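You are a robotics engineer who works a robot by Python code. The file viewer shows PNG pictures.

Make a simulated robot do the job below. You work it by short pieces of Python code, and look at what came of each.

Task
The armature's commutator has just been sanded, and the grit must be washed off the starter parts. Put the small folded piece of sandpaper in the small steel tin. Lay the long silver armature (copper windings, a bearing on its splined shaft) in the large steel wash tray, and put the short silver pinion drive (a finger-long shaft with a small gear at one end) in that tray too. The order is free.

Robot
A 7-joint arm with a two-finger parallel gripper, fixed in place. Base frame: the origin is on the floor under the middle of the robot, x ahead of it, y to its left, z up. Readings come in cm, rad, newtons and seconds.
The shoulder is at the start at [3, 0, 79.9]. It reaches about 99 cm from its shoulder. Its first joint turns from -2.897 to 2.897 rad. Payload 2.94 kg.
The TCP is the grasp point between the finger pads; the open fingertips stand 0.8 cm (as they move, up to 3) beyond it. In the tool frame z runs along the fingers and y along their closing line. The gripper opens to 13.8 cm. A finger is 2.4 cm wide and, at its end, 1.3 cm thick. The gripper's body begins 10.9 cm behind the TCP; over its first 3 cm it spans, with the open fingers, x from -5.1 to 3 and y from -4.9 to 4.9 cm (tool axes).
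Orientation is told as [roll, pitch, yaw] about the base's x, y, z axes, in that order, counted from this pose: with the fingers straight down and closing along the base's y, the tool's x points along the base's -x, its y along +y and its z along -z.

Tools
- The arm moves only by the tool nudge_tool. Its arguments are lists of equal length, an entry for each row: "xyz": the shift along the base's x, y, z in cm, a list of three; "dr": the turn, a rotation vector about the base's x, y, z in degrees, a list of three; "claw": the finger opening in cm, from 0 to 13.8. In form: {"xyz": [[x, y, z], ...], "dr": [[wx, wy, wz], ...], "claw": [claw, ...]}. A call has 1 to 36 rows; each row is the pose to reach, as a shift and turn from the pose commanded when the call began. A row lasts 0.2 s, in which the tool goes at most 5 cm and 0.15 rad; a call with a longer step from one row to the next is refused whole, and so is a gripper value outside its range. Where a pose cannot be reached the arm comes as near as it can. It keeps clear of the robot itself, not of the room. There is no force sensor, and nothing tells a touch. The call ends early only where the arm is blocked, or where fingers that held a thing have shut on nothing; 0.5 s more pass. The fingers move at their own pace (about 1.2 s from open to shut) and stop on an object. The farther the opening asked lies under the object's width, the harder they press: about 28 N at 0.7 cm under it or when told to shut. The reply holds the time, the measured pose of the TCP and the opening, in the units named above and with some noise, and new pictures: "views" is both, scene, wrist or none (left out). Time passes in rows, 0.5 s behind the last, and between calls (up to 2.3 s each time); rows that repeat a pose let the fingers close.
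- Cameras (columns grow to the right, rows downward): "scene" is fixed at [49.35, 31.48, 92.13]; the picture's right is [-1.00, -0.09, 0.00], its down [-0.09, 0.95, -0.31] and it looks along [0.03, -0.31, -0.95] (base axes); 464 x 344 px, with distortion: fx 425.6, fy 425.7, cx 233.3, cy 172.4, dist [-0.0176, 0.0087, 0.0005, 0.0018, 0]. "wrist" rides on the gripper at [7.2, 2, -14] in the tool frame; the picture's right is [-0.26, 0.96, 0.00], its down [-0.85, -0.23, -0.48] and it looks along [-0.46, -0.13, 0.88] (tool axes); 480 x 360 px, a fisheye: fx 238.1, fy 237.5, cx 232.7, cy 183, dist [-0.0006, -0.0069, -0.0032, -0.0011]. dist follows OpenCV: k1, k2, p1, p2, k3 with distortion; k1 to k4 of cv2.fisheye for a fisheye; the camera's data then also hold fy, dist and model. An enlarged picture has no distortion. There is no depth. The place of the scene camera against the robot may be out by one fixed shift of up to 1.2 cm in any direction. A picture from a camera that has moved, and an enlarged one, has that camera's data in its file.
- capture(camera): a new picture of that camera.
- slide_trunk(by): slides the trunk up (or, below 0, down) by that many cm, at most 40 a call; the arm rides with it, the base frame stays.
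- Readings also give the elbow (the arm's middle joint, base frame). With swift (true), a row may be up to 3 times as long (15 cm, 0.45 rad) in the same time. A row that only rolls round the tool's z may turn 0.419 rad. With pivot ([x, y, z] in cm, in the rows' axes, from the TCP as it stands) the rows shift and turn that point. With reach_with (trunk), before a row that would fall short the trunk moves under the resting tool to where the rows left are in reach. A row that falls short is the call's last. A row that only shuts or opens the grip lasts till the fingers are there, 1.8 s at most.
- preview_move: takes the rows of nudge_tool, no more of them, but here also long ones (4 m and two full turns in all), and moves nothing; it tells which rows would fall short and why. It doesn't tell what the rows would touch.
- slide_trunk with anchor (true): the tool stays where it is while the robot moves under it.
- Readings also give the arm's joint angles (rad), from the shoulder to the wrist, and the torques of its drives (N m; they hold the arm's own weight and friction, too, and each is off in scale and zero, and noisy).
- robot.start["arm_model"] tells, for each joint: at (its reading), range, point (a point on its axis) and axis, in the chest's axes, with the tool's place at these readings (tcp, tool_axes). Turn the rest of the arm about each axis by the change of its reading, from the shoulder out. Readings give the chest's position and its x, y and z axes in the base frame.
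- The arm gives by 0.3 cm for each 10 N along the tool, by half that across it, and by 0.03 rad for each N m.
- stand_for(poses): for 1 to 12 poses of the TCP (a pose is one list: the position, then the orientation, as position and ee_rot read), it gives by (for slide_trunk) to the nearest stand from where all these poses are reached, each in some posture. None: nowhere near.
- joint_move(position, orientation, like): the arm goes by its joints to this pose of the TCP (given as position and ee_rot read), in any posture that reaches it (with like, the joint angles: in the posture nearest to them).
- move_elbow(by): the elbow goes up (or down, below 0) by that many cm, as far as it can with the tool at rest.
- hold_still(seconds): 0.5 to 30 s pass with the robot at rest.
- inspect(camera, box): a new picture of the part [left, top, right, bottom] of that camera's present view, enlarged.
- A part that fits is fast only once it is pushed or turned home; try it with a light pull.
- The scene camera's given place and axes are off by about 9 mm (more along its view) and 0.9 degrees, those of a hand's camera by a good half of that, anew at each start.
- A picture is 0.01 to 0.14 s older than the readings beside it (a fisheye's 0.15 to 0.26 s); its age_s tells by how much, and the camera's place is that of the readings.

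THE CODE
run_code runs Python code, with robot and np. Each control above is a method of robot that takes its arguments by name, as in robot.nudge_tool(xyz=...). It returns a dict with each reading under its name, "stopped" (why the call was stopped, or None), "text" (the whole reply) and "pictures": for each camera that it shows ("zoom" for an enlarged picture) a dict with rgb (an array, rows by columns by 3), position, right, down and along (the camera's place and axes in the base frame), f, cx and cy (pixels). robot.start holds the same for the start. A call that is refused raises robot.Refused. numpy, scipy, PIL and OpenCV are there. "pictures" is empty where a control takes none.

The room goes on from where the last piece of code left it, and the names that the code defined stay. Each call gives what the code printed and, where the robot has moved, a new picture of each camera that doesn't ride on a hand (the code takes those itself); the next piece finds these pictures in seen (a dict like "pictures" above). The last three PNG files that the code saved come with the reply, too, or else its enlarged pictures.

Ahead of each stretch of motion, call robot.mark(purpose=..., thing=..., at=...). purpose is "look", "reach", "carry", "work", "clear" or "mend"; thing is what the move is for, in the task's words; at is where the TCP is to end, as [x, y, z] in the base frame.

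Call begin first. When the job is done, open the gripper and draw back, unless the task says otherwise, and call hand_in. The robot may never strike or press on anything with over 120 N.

Request:
begin()

```text
The code runs in /workdir/runs/start0.
t: 0.0
position: [23.65, 26.31, 24.59]
ee_rot: [0.001, 0.001, 0.0]
gripper_width: 13.81
joint angles: [-0.817, 1.285, 0.079, 2.016, 0.447, -0.175, 0.398]
joint torques: [-0.99, -15.27, 0.06, 1.26, -0.08, -0.03, 0.04]
elbow: [26.86, 25.87, 86.89]
trunk travel left (down, up): [-1.9, 43.4]
chest position: [0.07, 0.01, 79.92]
chest axes: [[1.0, -0.0002, 0.0], [0.0002, 1.0, 0.0], [0.0, 0.0, 1.0]]
at 0 s; pictures: scene
```

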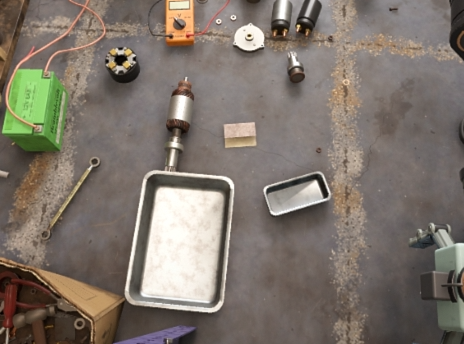

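```python
from PIL import Image
print(robot.start.keys())
print(robot.start['text'])
print(robot.start['arm_model'])
for k,v in robot.start['pictures'].items():
    print(k,{a:b for a,b in v.items() if a!='rgb'})
r=robot.capture(camera='scene')
S0=r['pictures']['scene']
Image.fromarray(S0['rgb']).resize((1392,1032),Image.LANCZOS).save('s.png')
r=robot.capture(camera='wrist')
W0=r['pictures']['wrist']
print({a:b for a,b in W0.items() if a!='rgb'})
Image.fromarray(W0['rgb']).resize((960,720),Image.LANCZOS).save('w.png')
```

```text
dict_keys(['stopped', 'text', 't', 'position', 'ee_rot', 'gripper_width', 'joint angles', 'joint torques', 'elbow', 'trunk travel left (down, up)', 'chest position', 'chest axes', 'pictures', 'arm_model'])
t: 0.0
position: [23.65, 26.31, 24.59]
ee_rot: [0.001, 0.001, 0.0]
gripper_width: 13.81
joint angles: [-0.817, 1.285, 0.079, 2.016, 0.447, -0.175, 0.398]
joint torques: [-0.99, -15.27, 0.06, 1.26, -0.08, -0.03, 0.04]
elbow: [26.86, 25.87, 86.89]
trunk travel left (down, up): [-1.9, 43.4]
chest position: [0.07, 0.01, 79.92]
chest axes: [[1.0, -0.0002, 0.0], [0.0002, 1.0, 0.0], [0.0, 0.0, 1.0]]
{'at': [-0.81751, 1.28474, 0.07819, 2.01551, 0.44733, -0.17436, 0.39863], 'range': [[-2.86234, 2.86234], [-1.46608, 2.05949], [-2.56563, 2.56563], [0.03491, 2.56563], [-2.86234, 2.86234], [-2.00713, 2.00713], [-3.00197, 3.00197]], 'point': [[3.0, 0.0, -14.0], [3.0, 0.0, 0.0], [10.09, 7.56, 3.05], [27.09, 26.08, 6.89], [27.52, 27.86, -4.68], [23.71, 26.26, -28.12], [23.71, 26.26, -35.12]], 'axis': [[0.0, 0.0, -1.0], [-0.7295, 0.684, 0.0], [0.6562, 0.6998, 0.2822], [-0.7423, 0.6658, 0.075], [-0.16, -0.0675, -0.9848], [-0.3878, 0.9217, -0.0002], [-0.0002, -0.0003, -1.0]], 'slides': [False, False, False, False, False, False, False], 'tcp': [23.7, 26.25, -55.32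], 'tool_axes': [[-1.0, 0.0004, 0.0002], [0.0004, 1.0, -0.0003], [-0.0002, -0.0003, -1.0]]}
scene {'position': array([49.35, 31.48, 92.13]), 'right': array([-0.9957, -0.0927,  0.    ]), 'down': array([-0.088 ,  0.9459, -0.3122]), 'along': array([ 0.0289, -0.3108, -0.95  ]), 'f': 425.6, 'cx': 233.3, 'cy': 172.4, 'fy': 425.7, 'dist': array([-0.0176,  0.0087,  0.0005,  0.0018,  0.    ]), 'model': 'radial', 'age_s': 0.062}
wrist {'position': array([16.52, 28.29, 38.51]), 'right': array([0.263 , 0.9648, 0.    ]), 'down': array([ 0.8487, -0.2314,  0.4755]), 'along': array([ 0.4587, -0.1251, -0.8798]), 'f': 238.1, 'cx': 232.7, 'cy': 183.0, 'fy': 237.5, 'dist': array([-0.0006, -0.0069, -0.0032, -0.0011]), 'model': 'fisheye', 'age_s': 0.221}
{'position': array([16.52, 28.29, 38.51]), 'right': array([0.263 , 0.9648, 0.    ]), 'down': array([ 0.8487, -0.2314,  0.4755]), 'along': array([ 0.4587, -0.1251, -0.8798]), 'f': 238.1, 'cx': 232.7, 'cy': 183.0, 'fy': 237.5, 'dist': array([-0.0006, -0.0069, -0.0032, -0.0011]), 'model': 'fisheye', 'age_s': 0.221}
at 0 s; pictures: s.png, w.png
```

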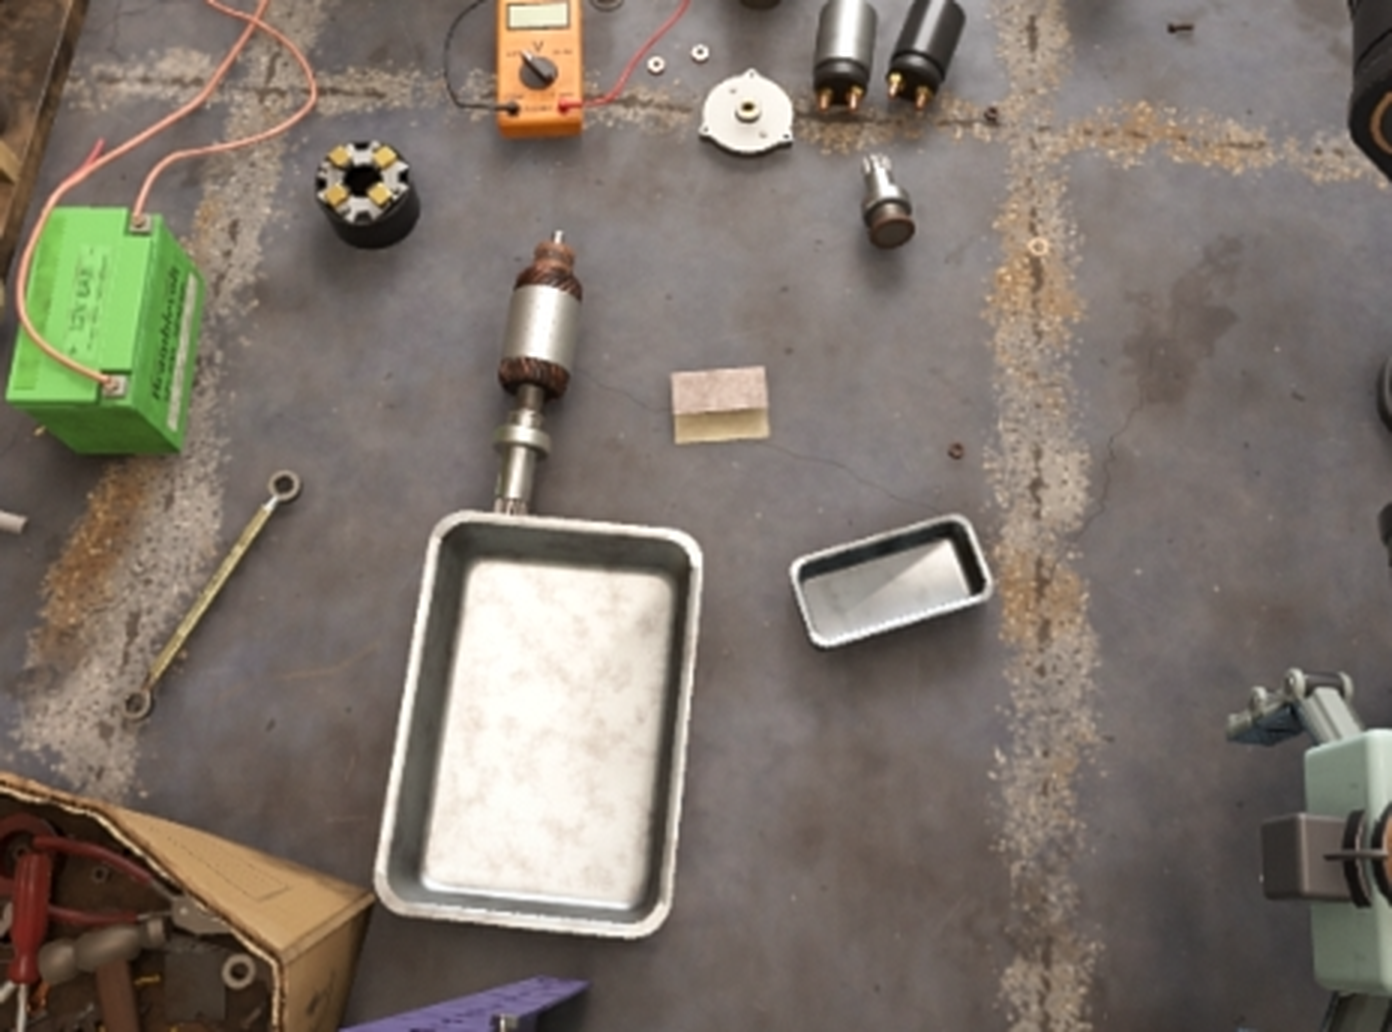

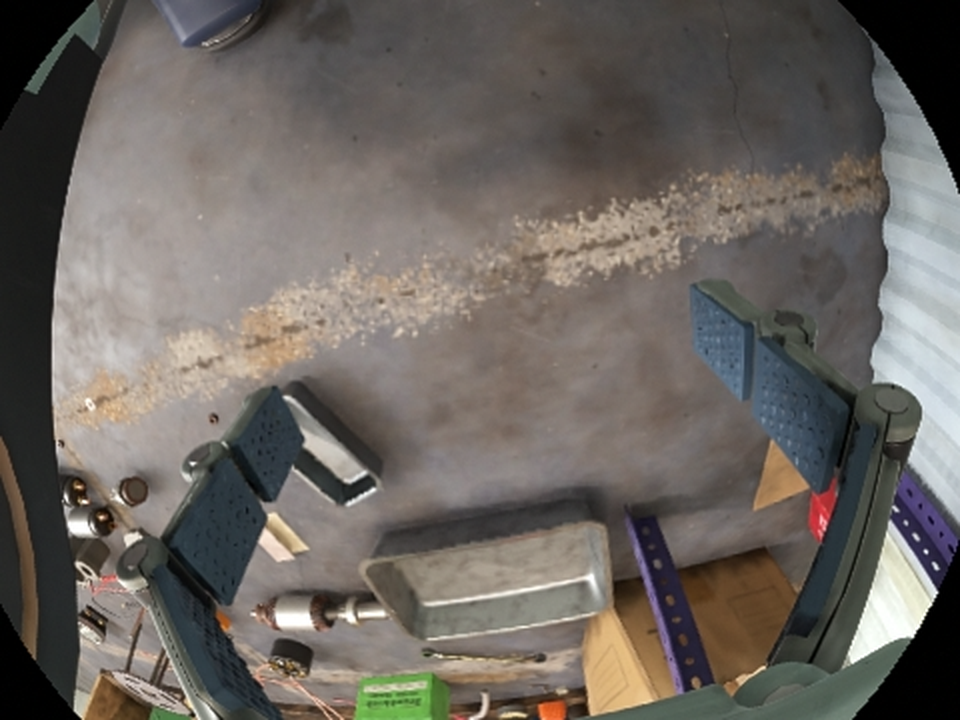

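```python
def zoom(cam,box,fn=None):
    r=robot.inspect(camera=cam,box=box)
    p=r['pictures']['zoom']
    if fn: Image.fromarray(p['rgb']).save(fn)
    print(p['rgb'].shape,{a:b for a,b in p.items() if a!='rgb'})
    return p
Zs=zoom('scene',[210,110,270,160],'zs.png')
Za=zoom('scene',[125,70,235,185],'za.png')
Zp=zoom('scene',[265,40,325,95],'zp.png')
```

```text
(348, 464, 3) {'position': array([49.35, 31.48, 92.13]), 'right': array([-0.9957, -0.0927,  0.    ]), 'down': array([-0.088 ,  0.9459, -0.3122]), 'along': array([ 0.0289, -0.3108, -0.95  ]), 'f': 2960.0, 'cx': 185.5, 'cy': 434.3, 'age_s': 0.062}
(348, 464, 3) {'position': array([49.35, 31.48, 92.13]), 'right': array([-0.9957, -0.0927,  0.    ]), 'down': array([-0.088 ,  0.9459, -0.3122]), 'along': array([ 0.0289, -0.3108, -0.95  ]), 'f': 1284.5, 'cx': 393.3, 'cy': 309.9, 'age_s': 0.062}
(348, 464, 3) {'position': array([49.35, 31.48, 92.13]), 'right': array([-0.9957, -0.0927,  0.    ]), 'down': array([-0.088 ,  0.9459, -0.3122]), 'along': array([ 0.0289, -0.3108, -0.95  ]), 'f': 2682.1, 'cx': -157.1, 'cy': 835.9, 'age_s': 0.062}
at 0 s; pictures: zs.png, za.png, zp.png
```

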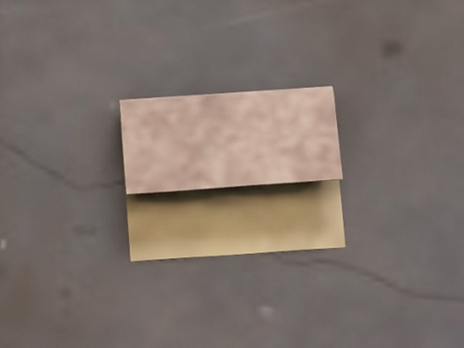

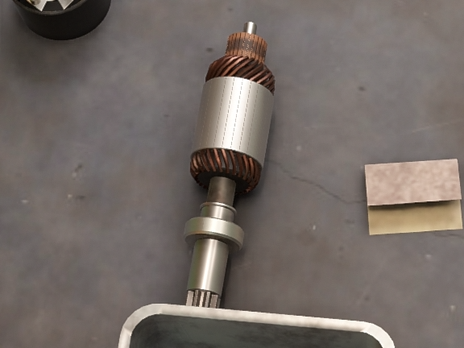

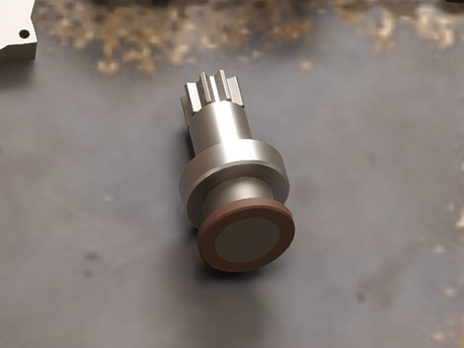

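```python
Ws=zoom('wrist',[105,235,185,295],'ws.png')
Wa=zoom('wrist',[110,260,220,340],'wa.png')
Wt=zoom('wrist',[120,180,220,260],'wt.png')
```

```text
(480, 480, 3) {'position': array([16.52, 28.29, 38.51]), 'right': array([0.263 , 0.9648, 0.    ]), 'down': array([ 0.8487, -0.2314,  0.4755]), 'along': array([ 0.4587, -0.1251, -0.8798]), 'f': 1073.5, 'cx': 701.1, 'cy': -189.5, 'age_s': 0.221}
(480, 480, 3) {'position': array([16.52, 28.29, 38.51]), 'right': array([0.263 , 0.9648, 0.    ]), 'down': array([ 0.8487, -0.2314,  0.4755]), 'along': array([ 0.4587, -0.1251, -0.8798]), 'f': 756.5, 'cx': 521.6, 'cy': -222.0, 'age_s': 0.221}
(480, 480, 3) {'position': array([16.52, 28.29, 38.51]), 'right': array([0.263 , 0.9648, 0.    ]), 'down': array([ 0.8487, -0.2314,  0.4755]), 'along': array([ 0.4587, -0.1251, -0.8798]), 'f': 999.3, 'cx': 533.4, 'cy': 63.9, 'age_s': 0.221}
at 0 s; pictures: ws.png, wa.png, wt.png
```

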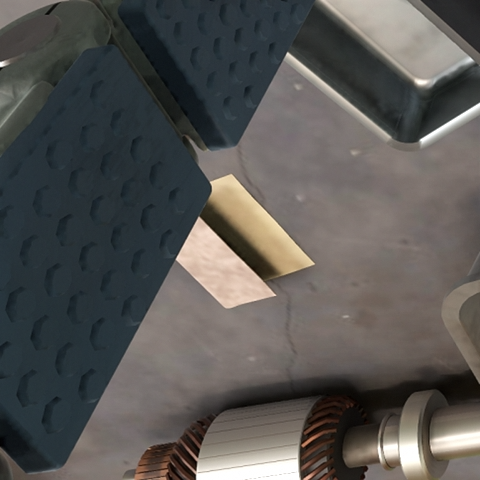

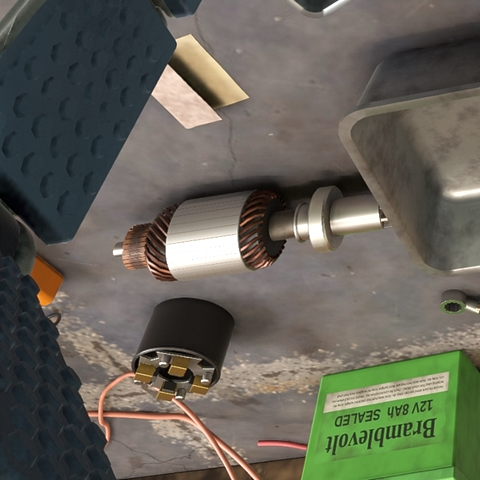

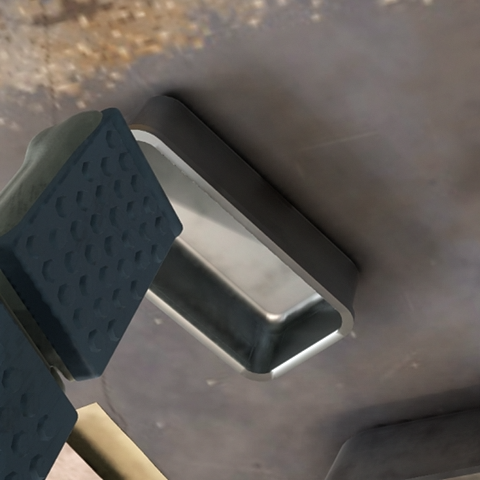

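```python
Zt=zoom('scene',[255,160,340,225],'zt.png')
ZT=zoom('scene',[105,160,255,320],'zT.png')
Wp=zoom('wrist',[25,210,105,280],'wp.png')
```

```text
(348, 464, 3) {'position': array([49.35, 31.48, 92.13]), 'right': array([-0.9957, -0.0927,  0.    ]), 'down': array([-0.088 ,  0.9459, -0.3122]), 'along': array([ 0.0289, -0.3108, -0.95  ]), 'f': 2278.0, 'cx': -111.5, 'cy': 66.4, 'age_s': 0.062}
(348, 464, 3) {'position': array([49.35, 31.48, 92.13]), 'right': array([-0.9957, -0.0927,  0.    ]), 'down': array([-0.088 ,  0.9459, -0.3122]), 'along': array([ 0.0289, -0.3108, -0.95  ]), 'f': 922.4, 'cx': 348.1, 'cy': 26.8, 'age_s': 0.062}
(480, 480, 3) {'position': array([16.52, 28.29, 38.51]), 'right': array([0.263 , 0.9648, 0.    ]), 'down': array([ 0.8487, -0.2314,  0.4755]), 'along': array([ 0.4587, -0.1251, -0.8798]), 'f': 654.9, 'cx': 871.5, 'cy': -5.6, 'age_s': 0.221}
at 0 s; pictures: zt.png, zT.png, wp.png
```

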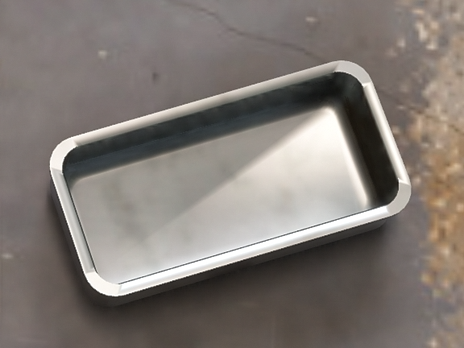

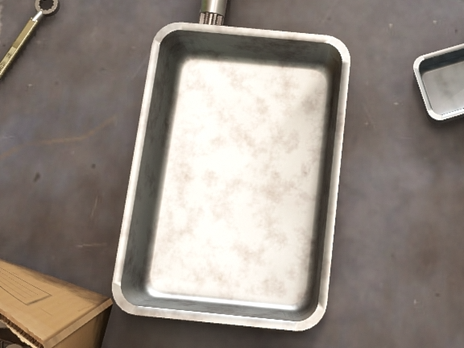

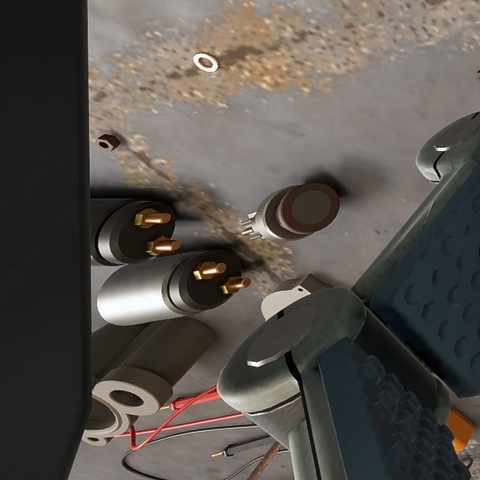

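```python
import cv2
np.set_printoptions(precision=2,suppress=True)
def ray(p,u,v):
    fx=p['f'];fy=p.get('fy',fx)
    K=np.array([[fx,0,p['cx']],[0,fy,p['cy']],[0,0,1.]])
    pt=np.array([[[u,v]]],float)
    m=p.get('model')
    if m=='fisheye': x,y=cv2.fisheye.undistortPoints(pt,K,np.array(p['dist']))[0,0]
    elif m=='radial': x,y=cv2.undistortPoints(pt,K,np.array(p['dist']))[0,0]
    else: x,y=(u-p['cx'])/fx,(v-p['cy'])/fy
    d=x*p['right']+y*p['down']+p['along']
    return np.array(p['position'],float),d/np.linalg.norm(d)
def onz(p,u,v,z=0):
    o,d=ray(p,u,v); return o+d*(z-o[2])/d[2]
def tri(*obs):
    A=np.zeros((3,3));b=np.zeros(3);R=[ray(*o) for o in obs]
    for o,d in R:
        M=np.eye(3)-np.outer(d,d);A+=M;b+=M@o
    X=np.linalg.solve(A,b)
    return X,[round(float(np.linalg.norm(np.cross(X-o,d))),2) for o,d in R]
def proj(p,X):
    d=np.array(X,float)-p['position'];c=np.array([d@p['right'],d@p['down'],d@p['along']])
    fx=p['f'];fy=p.get('fy',fx)
    K=np.array([[fx,0,p['cx']],[0,fy,p['cy']],[0,0,1.]]);m=p.get('model')
    if m=='fisheye': return cv2.fisheye.projectPoints(c.reshape(1,1,3),np.zeros(3),np.zeros(3),K,np.array(p['dist']))[0][0,0]
    if m=='radial': return cv2.projectPoints(c.reshape(1,1,3),np.zeros(3),np.zeros(3),K,np.array(p['dist']))[0][0,0]
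    return np.array([fx*c[0]/c[2]+p['cx'],fy*c[1]/c[2]+p['cy']])
print('paper base corner -x',tri((Zs,345,247),(Ws,232,174)),onz(Zs,345,247),onz(Ws,232,174))
print('paper base corner +x',tri((Zs,131,261),(Ws,315,265)),onz(Zs,131,261),onz(Ws,315,265))
print('paper flap corner +x',tri((Zs,126,194),(Ws,276,295)))
print('paper fold corner +x',tri((Zs,120,100),(Ws,227,308)))
print('pinion end',tri((Zp,247,240),(Wp,311,207)))
print('washer',tri((S0,345.8,82),(Wp,206,62)),onz(S0,345.8,82),onz(Wp,206,62))
print('arm tip',tri((Za,251,24),(Wa,114,249)))
print('tin corner',tri((Zt,104,293),(Wt,352,328)),tri((Zt,55,148),(Wt,258,379)))
print('tray corner',tri((ZT,345,42),(Wa,340,120)))
print('nut',tri((S0,318.5,150),(W0,106.5,209)),onz(S0,318.5,150),onz(W0,106.5,209))
print('wrench',tri((S0,94.5,162),(Wa,455,302)),onz(S0,94.5,162),onz(Wa,455,302))
```

```text
paper base corner -x (array([47.87, -3.82,  2.68]), [0.84, 0.84]) [47.45 -5.72  0.  ] [50.33 -5.2   0.  ]
paper base corner +x (array([54.67, -2.71,  2.69]), [0.8, 0.8]) [54.53 -4.56  0.  ] [57.58 -4.07  0.  ]
paper flap corner +x (array([55.02, -4.59,  3.76]), [0.8, 0.8])
paper fold corner +x (array([55.64, -7.88,  3.41]), [0.95, 0.95])
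pinion end (array([ 39.93, -20.72,   4.73]), [0.97, 0.97])
washer (array([ 28.2 , -22.31,   2.18]), [1.0, 1.0]) [ 26.86 -24.46   0.  ] [ 29.46 -24.07   0.  ]
arm tip (array([ 65.45, -18.4 ,   4.76]), [0.82, 0.82])
tin corner (array([43.09, 12.51,  6.93]), [0.62, 0.62]) (array([45.41,  6.89,  6.19]), [0.79, 0.79])
tray corner (array([52.29,  6.27,  8.  ]), [0.77, 0.77])
nut (array([33.97, -4.07,  2.7 ]), [0.84, 0.84]) [32.99 -5.94  0.  ] [35.59 -5.53  0.  ]
wrench (array([83.35,  3.37,  2.64]), [0.72, 0.72]) [84.25  1.79  0.  ] [88.12  2.38  0.  ]
at 0 s; pictures: none, as the robot has not moved
```

```python
def zq(cam,box):
    return robot.inspect(camera=cam,box=[int(b) for b in box])['pictures']['zoom']
def projN(p,X):
    d=np.asarray(X,float)-p['position'];c=np.stack([d@p['right'],d@p['down'],d@p['along']],-1)
    fx=p['f'];fy=p.get('fy',fx)
    z=np.where(c[...,2]>1e-3,c[...,2],np.nan)
    return np.stack([fx*c[...,0]/z+p['cx'],fy*c[...,1]/z+p['cy']],-1)
def ortho(pics,xr,yr,res=0.1,z=0):
    # columns: -x ; rows: +y (as the scene camera)
    xs=np.arange(xr[1],xr[0],-res);ys=np.arange(yr[0],yr[1],res)
    X,Y=np.meshgrid(xs,ys);P=np.stack([X,Y,np.full_like(X,z)],-1)
    acc=np.zeros(X.shape+(3,));ws=np.zeros(X.shape)
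    for p in pics:
        uv=np.nan_to_num(projN(p,P),nan=-100).astype(np.float32);h,w=p['rgb'].shape[:2]
        m=np.clip(np.minimum(np.minimum(uv[...,0],w-1-uv[...,0]),np.minimum(uv[...,1],h-1-uv[...,1])),0,30)
        acc+=cv2.remap(p['rgb'],uv[...,0],uv[...,1],cv2.INTER_LINEAR)*m[...,None];ws+=m
    return (acc/np.maximum(ws,1e-6)[...,None]).astype(np.uint8)
ST=[zq('scene',[u,v,u+120,v+90]) for u in (40,140,240,340) for v in (0,80,160,240)]
WT0=[zq('wrist',[u,v,u+110,v+110]) for u in (25,120,215,310) for v in (40,135,230)]
oS=ortho(ST,(10,90),(-35,45));oW=ortho(WT0,(10,90),(-35,45))
Image.fromarray(np.hstack([oS,oW])).save('o.png')
for P in ([52,-6,3,0,0,1.57],[52,-6,3,0,0,-1.57],[65,-10,4,0,0,1.57],[65,-10,4,0,0,-1.57],[40,-24,4,0,0,1.57]):
    print(P,robot.stand_for(poses=[P])['text'])
```

```text
[52, -6, 3, 0, 0, 1.57] by: None
[52, -6, 3, 0, 0, -1.57] by: None
[65, -10, 4, 0, 0, 1.57] by: None
[65, -10, 4, 0, 0, -1.57] by: None
[40, -24, 4, 0, 0, 1.57] by: 0.0
at 0 s; pictures: scene, o.png
```

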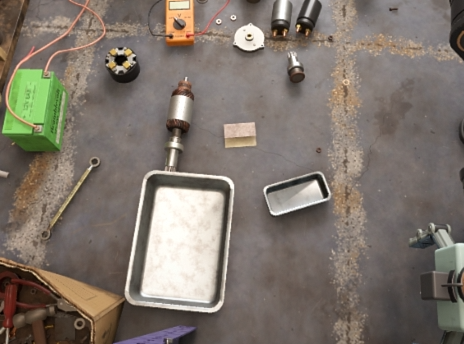

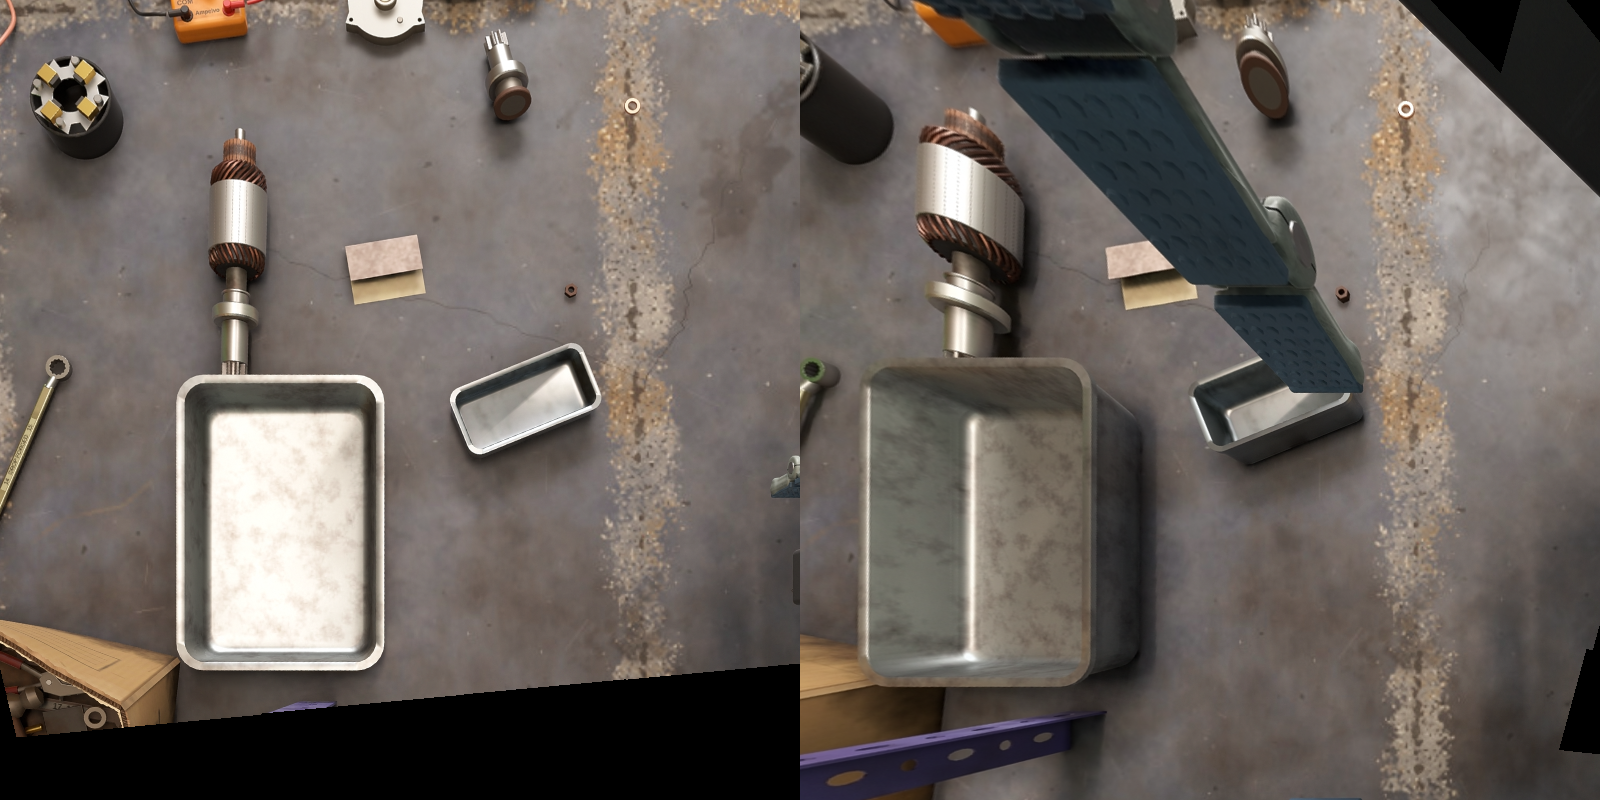

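```python
from scipy.spatial.transform import Rotation as Rot
from scipy.optimize import least_squares
def hp(im):
    g=cv2.cvtColor(im,cv2.COLOR_RGB2GRAY).astype(np.float32)
    return cv2.GaussianBlur(g,(0,0),1.0)-cv2.GaussianBlur(g,(0,0),8)
def match(oA,oB,xr,yr,res=0.1,h=22,s=45,step=30,thr=0.7):
    a,b=hp(oA),hp(oB);out=[]
    for r in range(h+s,a.shape[0]-h-s,step):
        for c in range(h+s,a.shape[1]-h-s,step):
            t=a[r-h:r+h+1,c-h:c+h+1]
            if (oA[r-h:r+h+1,c-h:c+h+1].sum(-1)==0).any(): continue
            m=cv2.matchTemplate(b[r-h-s:r+h+s+1,c-h-s:c+h+s+1],t,cv2.TM_CCOEFF_NORMED)
            _,mx,_,(i,j)=cv2.minMaxLoc(m)
            if mx>thr and 0<i<2*s and 0<j<2*s:
                di=0.5*(m[j,i-1]-m[j,i+1])/(m[j,i-1]-2*mx+m[j,i+1]);dj=0.5*(m[j-1,i]-m[j+1,i])/(m[j-1,i]-2*mx+m[j+1,i])
                out.append([xr[1]-c*res,yr[0]+r*res,-(i+di-s)*res,(j+dj-s)*res,mx,t.std()])
    return np.array(out)
M0=match(oS,oW,(10,90),(-35,45));print(M0)
AM=robot.start['arm_model']
def fk(q,chest=np.array([0.07,0.01,79.92])):
    R=np.eye(3);t=np.zeros(3);pts=[]
    for i in range(7):
        p=np.array(AM['point'][i]);a=np.array(AM['axis'][i]);a=a/np.linalg.norm(a)
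        pts.append(R@p+t+chest)
        Ri=Rot.from_rotvec(a*(q[i]-AM['at'][i])).as_matrix()
        t=t+R@(p-Ri@p);R=R@Ri
    return R@np.array(AM['tcp'])+t+chest,R@np.array(AM['tool_axes']).T,pts
for q4 in (0.035,0.3,1,2,2.3,2.565):
    q=np.array(AM['at']);q[3]=q4;print(q4,np.linalg.norm(fk(q)[2][5]-fk(q)[2][1]))
```

```text
[[ 74.3  -28.3    2.94   0.5    0.89   3.46]
 [ 71.3  -28.3    2.89   0.4    0.91   5.5 ]
 [ 35.3  -28.3    3.89   0.63   0.76   5.82]
 ...
 [ 17.3   28.7    2.48   0.81   0.73   2.32]
 [ 68.3   31.7    3.32   1.68   0.82  34.13]
 [ 71.3   34.7    3.4    1.45   0.78  13.53]]
0.035 71.1191636171815
0.3 71.2352665087072
1 65.59838855053923
2 44.13058100935442
2.3 35.261767664693814
2.565 26.76427425954172
at 0 s; pictures: none, as the robot has not moved
```

```python
np.set_printoptions(precision=2,suppress=True,threshold=5000,linewidth=160)
R0=np.diag([-1.,1,-1])
def Rof(e): return Rot.from_euler('xyz',e).as_matrix()@R0
def eof(R): return Rot.from_matrix(R@R0.T).as_euler('xyz')
def camR(p): return np.stack([p['right'],p['down'],p['along']],1)
def corr(p,c):
    C=camR(p);q=dict(p);q['position']=p['position']+C@c[:3]
    C2=C@Rot.from_rotvec(c[3:]).as_matrix();q['right'],q['down'],q['along']=C2.T
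    return q
def reproj_floor(p,pc,X,z):
    d=(X-p['position'])@camR(p)@camR(pc).T
    return pc['position']+d*((z-pc['position'][2])/d[:,2])[:,None]
g=M0[(abs(M0[:,2]-2.7)<0.6)&(abs(M0[:,3]-0.6)<0.5)&(M0[:,5]<20)]
print(len(g))
XA=np.c_[g[:,:2],np.zeros(len(g))];XB=XA+np.c_[g[:,2:4],np.zeros(len(g))]
def res(c):
    a=reproj_floor(ST[0],corr(ST[0],c[:6]),XA,c[12]);b=reproj_floor(WT0[0],corr(WT0[0],c[6:12]),XB,c[12])
    e=(a-b)[:,:2].ravel()/0.06
    e=np.sign(e)*np.sqrt(2*np.log1p(e*e/2))
    return np.r_[e,c[:3]/0.9,c[3:6]/0.01,c[6:9]/0.3,c[9:12]/0.006,c[12]/0.3]
s=least_squares(res,np.r_[-1.5,0,0,0,-0.01,np.zeros(8)],x_scale=np.r_[1,1,1,.01,.01,.01,1,1,1,.01,.01,.01,1]);CC=s.x
print(CC[:3],np.degrees(CC[3:6]),CC[6:9],np.degrees(CC[9:12]),CC[12],np.median(abs(s.fun))*0.06)
cs=lambda p:corr(p,CC[:6]);cw=lambda p:corr(p,CC[6:12])
def t2(a,ua,va,b,ub,vb): return tri((cs(a),ua,va),(cw(b),ub,vb))
def report():
    print('paper base -x',t2(Zs,345,247,Ws,232,174))
    print('paper base +x',t2(Zs,131,261,Ws,315,265))
    print('flap +x',t2(Zs,126,194,Ws,276,295))
    print('fold +x',t2(Zs,120,100,Ws,227,308))
    print('pinion end',t2(Zp,247,240,Wp,311,207))
    print('arm tip',t2(Za,251,24,Wa,114,249))
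    print('tin',t2(Zt,104,293,Wt,352,328),t2(Zt,55,148,Wt,258,379))
    print('tray',t2(ZT,345,42,Wa,340,120))
report()
def Rtilt(yaw,tilt,az=0):
    # lean the fingers outward along azimuth az (deg)
    ax=np.array([np.sin(np.radians(az)),-np.cos(np.radians(az)),0])
    return Rot.from_rotvec(ax*np.radians(tilt)).as_matrix()@Rot.from_euler('z',yaw,degrees=True).as_matrix()@R0
for nm,P,yaws in (('paper',[53,-7,3],(9,99,-81)),('tin',[41,6,3.5],(25,115,-65)),('arm',[68,-12,4],(90,-90)),('tray',[64,14,5],(90,-90)),('tray2',[60,14,5],(90,-90))):
    for yw in yaws:
        for tl in range(0,61,5):
            r=robot.stand_for(poses=[list(P)+list(eof(Rtilt(yw,tl)))])
            if r['by'] is not None: print(nm,yw,tl,r['by']);break
        else: print(nm,yw,'none')
```

```text
134
[-1.93  0.22 -0.09] [-0.11 -0.1  -0.01] [-0.1  -0.33  0.21] [-0.07 -0.21 -0.08] 0.3383420449965599 0.013868080610712723
paper base -x (array([49.54, -4.88,  0.45]), [0.03, 0.03])
paper base +x (array([56.57, -3.69,  0.53]), [0.02, 0.02])
flap +x (array([56.9 , -5.6 ,  1.69]), [0.01, 0.01])
fold +x (array([57.51, -8.97,  1.38]), [0.14, 0.14])
pinion end (array([ 41.15, -22.02,   2.94]), [0.0, 0.0])
arm tip (array([ 67.46, -19.62,   3.03]), [0.05, 0.05])
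tin (array([44.78, 11.92,  4.44]), [0.02, 0.02]) (array([47.11,  6.13,  3.86]), [0.09, 0.09])
tray (array([54.2 ,  5.56,  5.93]), [0.09, 0.09])
paper 9 15 0.0
paper 99 15 0.0
paper -81 15 0.0
tin 25 0 0.0
tin 115 0 0.0
tin -65 0 0.0
arm 90 none
arm -90 none
tray 90 none
tray -90 none
tray2 90 none
tray2 -90 none
at 0 s; pictures: scene
```

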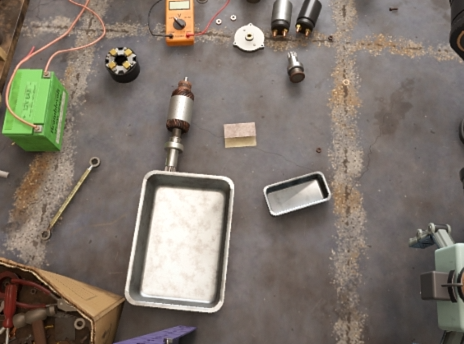

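```python
from PIL import ImageDraw
Zg=zq('scene',[400,212,464,262])
def draw(p,pts,fn=None,k=2,cols=None):
    im=Image.fromarray(p['rgb']).resize((p['rgb'].shape[1]*k,p['rgb'].shape[0]*k),Image.BICUBIC);d=ImageDraw.Draw(im)
    for i,(u,v) in enumerate(pts):
        u=(u+.5)*k-.5;v=(v+.5)*k-.5;d.ellipse([u-3,v-3,u+3,v+3],outline=(cols[i] if cols else 'red'))
    if fn: im.save(fn)
    return im
tips=[[23.67+a,26.3-6.9,24.59-0.8] for a in(-1.2,1.2)]
draw(Zg,[proj(Zg,t) for t in tips]+[proj(cs(Zg),t) for t in tips],'g.png',cols=['red']*2+['yellow']*2)
Pc=np.array([23.67,26.3,24.6]);Rc=R0.copy()
def prev(wps):
    return robot.preview_move(xyz=[list(np.array(p,float)-Pc) for p,R,w in wps],dr=[list(Rot.from_matrix(R@Rc.T).as_rotvec(degrees=True)) for p,R,w in wps],claw=[w for p,R,w in wps])
for yw in (90,-90):
    print(prev([([45,0,20],Rtilt(yw,10),9),([53,-7,3],Rtilt(yw,0),9)])['text'])
    print(prev([([45,0,20],Rtilt(yw,10),9),([60,-10,14],Rtilt(yw,30),9),([66,-10,4.6],Rtilt(yw,30,-9),9)])['text'])
    print(prev([([45,0,20],Rtilt(yw,10),9),([60,14,14],Rtilt(yw,25),9),([62,14,4.6],Rtilt(yw,25,12),9)])['text'])
```

```text
would fall short: row 1, 2 (row 1: the arm would meet the robot's body; short by 30.8 cm and 1.431 rad; no clear posture reaches the last pose from here; it does with the tool turned by [0.0, -0.524, 0.0] rad about the base axes; with reach_with the robot looks for a place from which the rows are in reach)
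would fall short: row 1, 2, 3 (row 1: the arm would meet the robot's body; short by 30.8 cm and 1.431 rad; no clear posture reaches the last pose from here; with reach_with the robot looks for a place from which the rows are in reach)
would fall short: row 1, 2, 3 (row 1: the arm would meet the robot's body; short by 30.8 cm and 1.431 rad; no clear posture reaches the last pose from here; with reach_with the robot looks for a place from which the rows are in reach)
would fall short: row 1, 2 (row 1: the arm would meet the robot's body; short by 33.9 cm and 1.571 rad; no clear posture reaches the last pose from here; it does with the tool turned by [0.0, -0.524, 0.0] rad about the base axes; with reach_with the robot looks for a place from which the rows are in reach)
would fall short: row 1, 2, 3 (row 1: the arm would meet the robot's body; short by 33.9 cm and 1.571 rad; no clear posture reaches the last pose from here; with reach_with the robot looks for a place from which the rows are in reach)
would fall short: row 1, 2, 3 (row 1: the arm would meet the robot's body; short by 33.9 cm and 1.571 rad; no clear posture reaches the last pose from here; with reach_with the robot looks for a place from which the rows are in reach)
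at 0 s; pictures: scene, g.png
```

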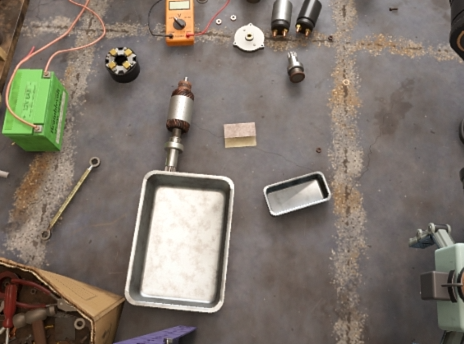

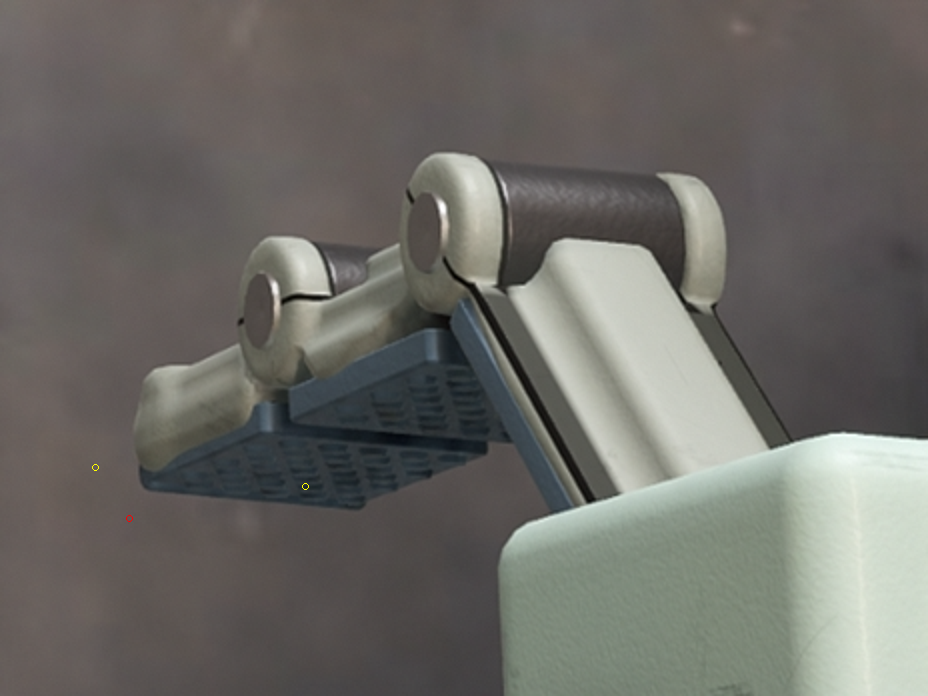

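```python
for wp in ([([33,26,24.6],Rtilt(0,0),9)],[([40,20,22],Rtilt(0,0),9)],[([45,0,20],Rtilt(0,10),9)],[([38,24,22],Rtilt(0,0),9),([47,0,18],Rtilt(0,10),9)],
           [([38,24,22],Rtilt(30,0),9),([47,0,18],Rtilt(90,10),9)],[([38,24,22],Rtilt(-30,0),9),([47,0,18],Rtilt(-90,10),9)],[([38,26,22],Rtilt(0,0),9),([47,0,18],Rtilt(-90,10),9)]):
    r=prev(wp);print([(w[0],np.degrees(eof(w[1])).round()) for w in wp],r['text'])
print(r.keys())
Image.fromarray(zq('scene',[364,0,464,200])['rgb']).resize((928,696)).save('a.png')
Image.fromarray(zq('wrist',[0,0,160,300])['rgb']).resize((720,720)).save('b.png')
```

```text
[([33, 26, 24.6], array([0., 0., 0.]))] every row is in reach
[([40, 20, 22], array([0., 0., 0.]))] every row is in reach
[([45, 0, 20], array([  0., -10.,   0.]))] would fall short: row 1 (row 1: the arm would meet the robot's body; short by 27.2 cm and 0.14 rad; another posture of the arm reaches the last pose; with reach_with the robot looks for a place from which the rows are in reach)
[([38, 24, 22], array([0., 0., 0.])), ([47, 0, 18], array([  0., -10.,   0.]))] every row is in reach
[([38, 24, 22], array([ 0.,  0., 30.])), ([47, 0, 18], array([-10.,   0.,  90.]))] every row is in reach
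[([38, 24, 22], array([  0.,   0., -30.])), ([47, 0, 18], array([ 10.,   0., -90.]))] every row is in reach
[([38, 26, 22], array([0., 0., 0.])), ([47, 0, 18], array([ 10.,   0., -90.]))] every row is in reach
dict_keys(['stopped', 'text', 'every row is in reach', 'pictures'])
at 0 s; pictures: scene, a.png, b.png
```

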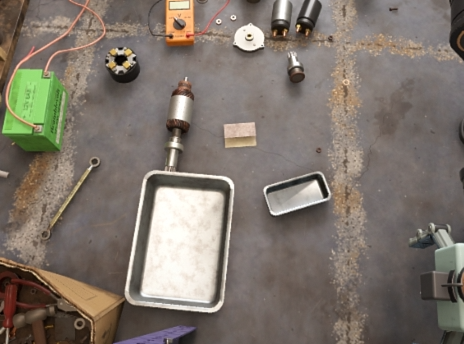

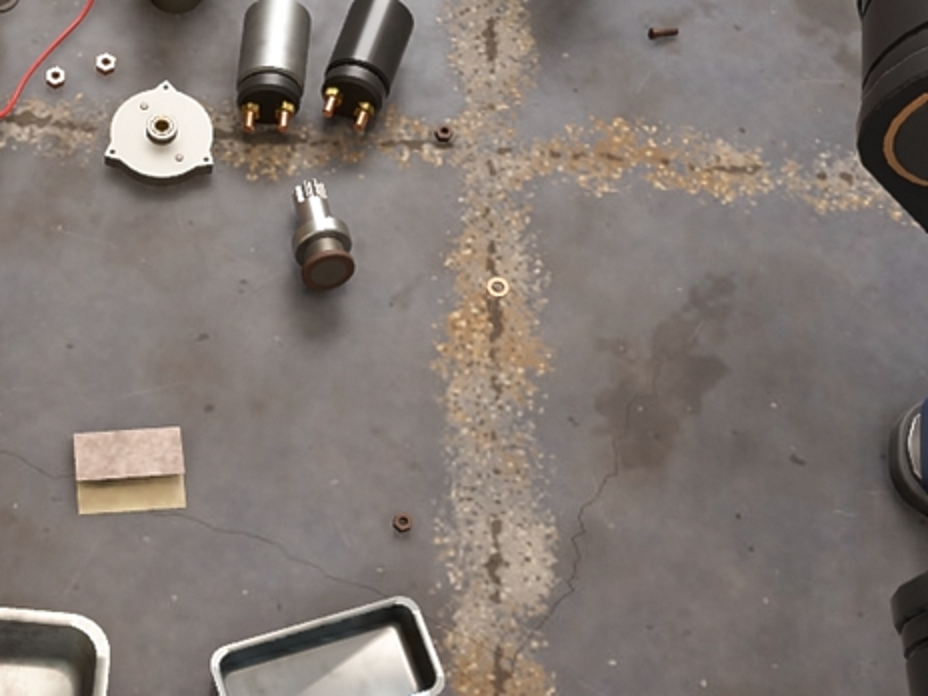

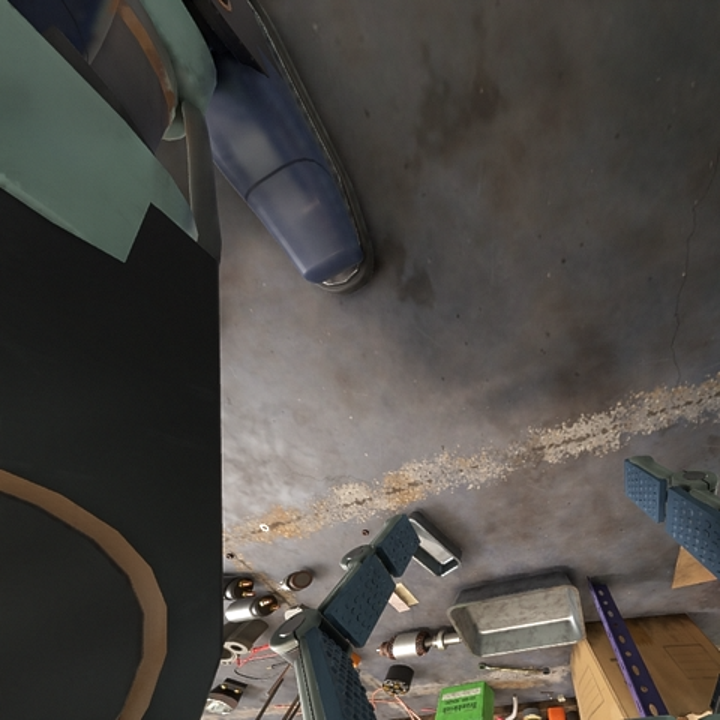

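```python
SH=np.array([3.07,0.01,79.92])
def wd(P,R,sh=SH): return np.linalg.norm(np.array(P)-27.2*R[:,2]-sh)
for yw in (99,-81):
  for tl in (0,5,10,15):
    R=Rtilt(yw,tl,-8);P=[53.8,-6.7,2.9]
    print('paper',yw,tl,round(wd(P,R),1),prev([([38,24,22],Rtilt(yw/3,0),9),([49,0,16],R,9),(P,R,9)])['text'])
for yw in (90,-90):
  for P,tl in (([66,-10,5],30),([66,-10,5],40),([64,-10,5],35),([62,-10,5],30),([60,-10,5],25),([62,14,5],30)):
    R=Rtilt(yw,tl,np.degrees(np.arctan2(P[1],P[0]-3)))
    print('arm',yw,P,tl,round(wd(P,R),1),prev([([38,24,22],Rtilt(yw/3,0),9),([52,0,18],R,9),(P,R,9)])['text'])
```

```text
paper 99 0 71.4 would fall short: row 3 (row 3: joint 2 at its end (1 is at the shoulder); short by 1.7 cm and 0.0 rad; no clear posture reaches the last pose from here; it does with the tool turned by [0.087, -0.524, 0.0] rad about the base axes; with reach_with the robot looks for a place from which the rows are in reach)
paper 99 5 69.8 every row is in reach
paper 99 10 68.4 every row is in reach
paper 99 15 67.3 every row is in reach
paper -81 0 71.4 would fall short: row 3 (row 3: joint 2 at its end (1 is at the shoulder); short by 1.7 cm and 0.0 rad; no clear posture reaches the last pose from here; it does with the tool turned by [0.087, -0.524, 0.0] rad about the base axes; with reach_with the robot looks for a place from which the rows are in reach)
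paper -81 5 69.8 every row is in reach
paper -81 10 68.4 every row is in reach
paper -81 15 67.3 every row is in reach
arm 90 [66, -10, 5] 30 71.8 would fall short: row 3 (row 3: joint 2 at its end (1 is at the shoulder); short by 2.6 cm and 0.0 rad; no clear posture reaches the last pose from here; with reach_with the robot looks for a place from which the rows are in reach)
arm 90 [66, -10, 5] 40 71.2 would fall short: row 3 (row 3: joint 2 at its end (1 is at the shoulder); short by 3.0 cm and 0.0 rad; no clear posture reaches the last pose from here; with reach_with the robot looks for a place from which the rows are in reach)
arm 90 [64, -10, 5] 35 70.0 would fall short: row 3 (row 3: joint 2 at its end (1 is at the shoulder); short by 1.6 cm and 0.0 rad; no clear posture reaches the last pose from here; with reach_with the robot looks for a place from which the rows are in reach)
arm 90 [62, -10, 5] 30 69.1 every row is in reach
arm 90 [60, -10, 5] 25 68.3 every row is in reach
arm 90 [62, 14, 5] 30 69.6 would fall short: row 3 (row 3: joint 2 at its end (1 is at the shoulder); short by 0.7 cm and 0.0 rad; no clear posture reaches the last pose from here; with reach_with the robot looks for a place from which the rows are in reach)
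arm -90 [66, -10, 5] 30 71.8 would fall short: row 3 (row 3: joint 2 at its end (1 is at the shoulder); short by 2.3 cm and 0.0 rad; no clear posture reaches the last pose from here; with reach_with the robot looks for a place from which the rows are in reach)
arm -90 [66, -10, 5] 40 71.2 would fall short: row 3 (row 3: joint 2 at its end (1 is at the shoulder); short by 3.0 cm and 0.0 rad; no clear posture reaches the last pose from here; with reach_with the robot looks for a place from which the rows are in reach)
arm -90 [64, -10, 5] 35 70.0 would fall short: row 3 (row 3: joint 2 at its end (1 is at the shoulder); short by 1.5 cm and 0.0 rad; no clear posture reaches the last pose from here; with reach_with the robot looks for a place from which the rows are in reach)
arm -90 [62, -10, 5] 30 69.1 every row is in reach
arm -90 [60, -10, 5] 25 68.3 every row is in reach
arm -90 [62, 14, 5] 30 69.6 would fall short: row 3 (row 3: joint 2 at its end (1 is at the shoulder); short by 0.8 cm and 0.0 rad; no clear posture reaches the last pose from here; with reach_with the robot looks for a place from which the rows are in reach)
at 0 s; pictures: scene
```

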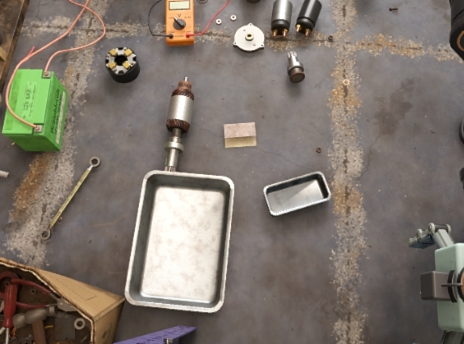

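```python
from scipy.interpolate import PchipInterpolator, CubicSpline
def avgpose(n=8):
    rs=[robot.capture(camera='wrist') for _ in range(n)]
    return rs
def rows(wps,w0,vmax=4.0,wmax=0.13,nmin=3,P0=None,R_0=None):
    P0=Pc if P0 is None else P0;R_0=Rc if R_0 is None else R_0
    Y=np.array([np.r_[np.zeros(6),w0]]+[np.r_[np.array(p,float)-P0,Rot.from_matrix(R@R_0.T).as_rotvec(),w] for p,R,w in wps])
    cost=lambda D:np.maximum(np.linalg.norm(D[:,:3],axis=1)/vmax,np.linalg.norm(D[:,3:6],axis=1)/wmax)+1e-6
    s=np.r_[0,np.cumsum(cost(np.diff(Y,axis=0)))];f=PchipInterpolator(s,Y)
    ss=np.linspace(0,s[-1],600);L=np.r_[0,np.cumsum(cost(np.diff(f(ss),axis=0)))]
    for n in range(nmin,60):
        k=np.arange(n)+.5;v=np.minimum(1,np.minimum(k/2.0,(n-k)/3.0));v*=L[-1]/v.sum()
        if v.max()<=1: break
    Z=f(np.interp(np.cumsum(v),L,ss));Z[-1]=Y[-1]
    return dict(xyz=Z[:,:3].tolist(),dr=np.degrees(Z[:,3:6]).tolist(),claw=np.clip(Z[:,6],0,13.8).tolist())
Wc=13.8
def go(wps,check=True,**k):
    global Pc,Rc,Wc
    a=rows(wps,Wc,**k)
    if check:
        t=robot.preview_move(**a)['text']
        if 'every row' not in t: print('NOT MOVED',t);return None
    r=robot.nudge_tool(**a);Pc,Rc,Wc=np.array(wps[-1][0],float),wps[-1][1],wps[-1][2]
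    print(len(a['claw']),'rows; cmd',Pc,eof(Rc).round(3).tolist());print(r['text']);return r
Pc=np.array([23.70,26.29,24.57])
robot.mark(purpose='reach',thing='small folded piece of sandpaper',at=[53.8,-6.5,3])
r=go([([38,21,22],Rtilt(32,0),12.3),([53.0,-6.0,13],Rtilt(99,1,-8),9.5)])
if r:
    W1=robot.capture(camera='wrist')['pictures']['wrist']
    Image.fromarray(W1['rgb']).resize((960,720),Image.LANCZOS).save('w.png')
```

```text
16 rows; cmd [53. -6. 13.] [-0.017, 0.005, 1.728]
t: 3.7
position: [53.04, -6.14, 13.01]
ee_rot: [-0.016, 0.002, 1.725]
gripper_width: 9.65
joint angles: [0.307, 1.717, 0.279, 1.121, -0.78, 0.387, -1.337]
joint torques: [-1.27, -19.04, 1.39, -2.48, -0.08, -0.14, 0.11]
elbow: [37.03, -9.83, 71.5]
joints allow a turn about the tool's z of: [5.585, -1.92]
trunk travel left (down, up): [-1.9, 43.4]
chest position: [0.07, 0.01, 79.92]
chest axes: [[1.0, -0.0001, 0.0], [0.0001, 1.0, 0.0], [0.0, 0.0, 1.0]]
at 4 s; pictures: scene, w.png
```

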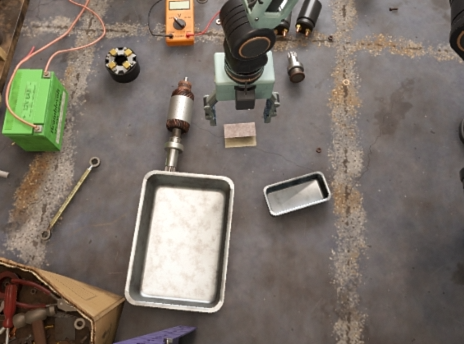

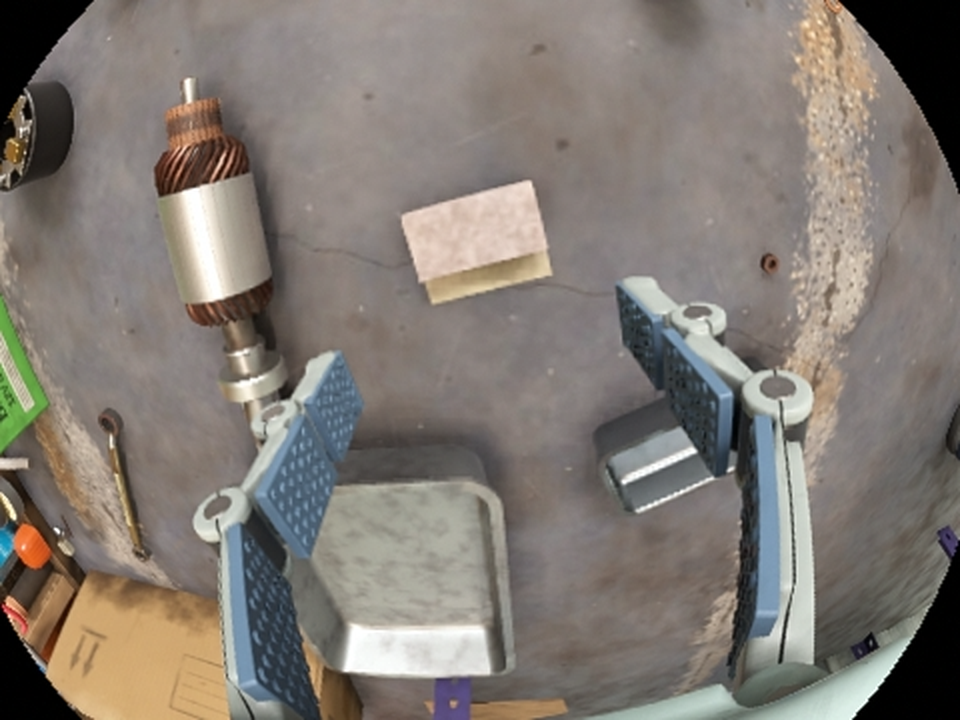

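```python
rs=[robot.capture(camera='wrist') for _ in range(5)]
for r in rs: print(r.get('t'),r.get('position'),r.get('ee_rot'),r.get('gripper_width'),r['pictures']['wrist']['position'],r['pictures']['wrist']['along'].tolist())
WT1=[zq('wrist',[u,v,u+120,v+120]) for u in (20,125,230,335) for v in (0,105,210)]
o1=ortho(WT1,(10,90),(-35,45))
Image.fromarray(np.hstack([ortho([cs(p) for p in ST],(10,90),(-35,45)),o1])).save('o.png')
Zg1=zq('scene',[195,75,290,135]);Image.fromarray(Zg1['rgb']).resize((928,696),Image.BICUBIC).save('g.png')
Wf1=zq('wrist',[140,160,200,220]);Wf2=zq('wrist',[290,125,350,185])
Image.fromarray(np.hstack([Wf1['rgb'],Wf2['rgb']])).save('f.png')
```

```text
None None None None [ 51.91 -13.41  26.96] [0.0665, 0.4738, -0.8781]
None None None None [ 51.91 -13.41  26.96] [0.0665, 0.4738, -0.8781]
None None None None [ 51.91 -13.41  26.96] [0.0665, 0.4738, -0.8781]
None None None None [ 51.91 -13.41  26.96] [0.0665, 0.4738, -0.8781]
None None None None [ 51.91 -13.41  26.96] [0.0665, 0.4738, -0.8781]
at 4 s; pictures: o.png, g.png, f.png
```

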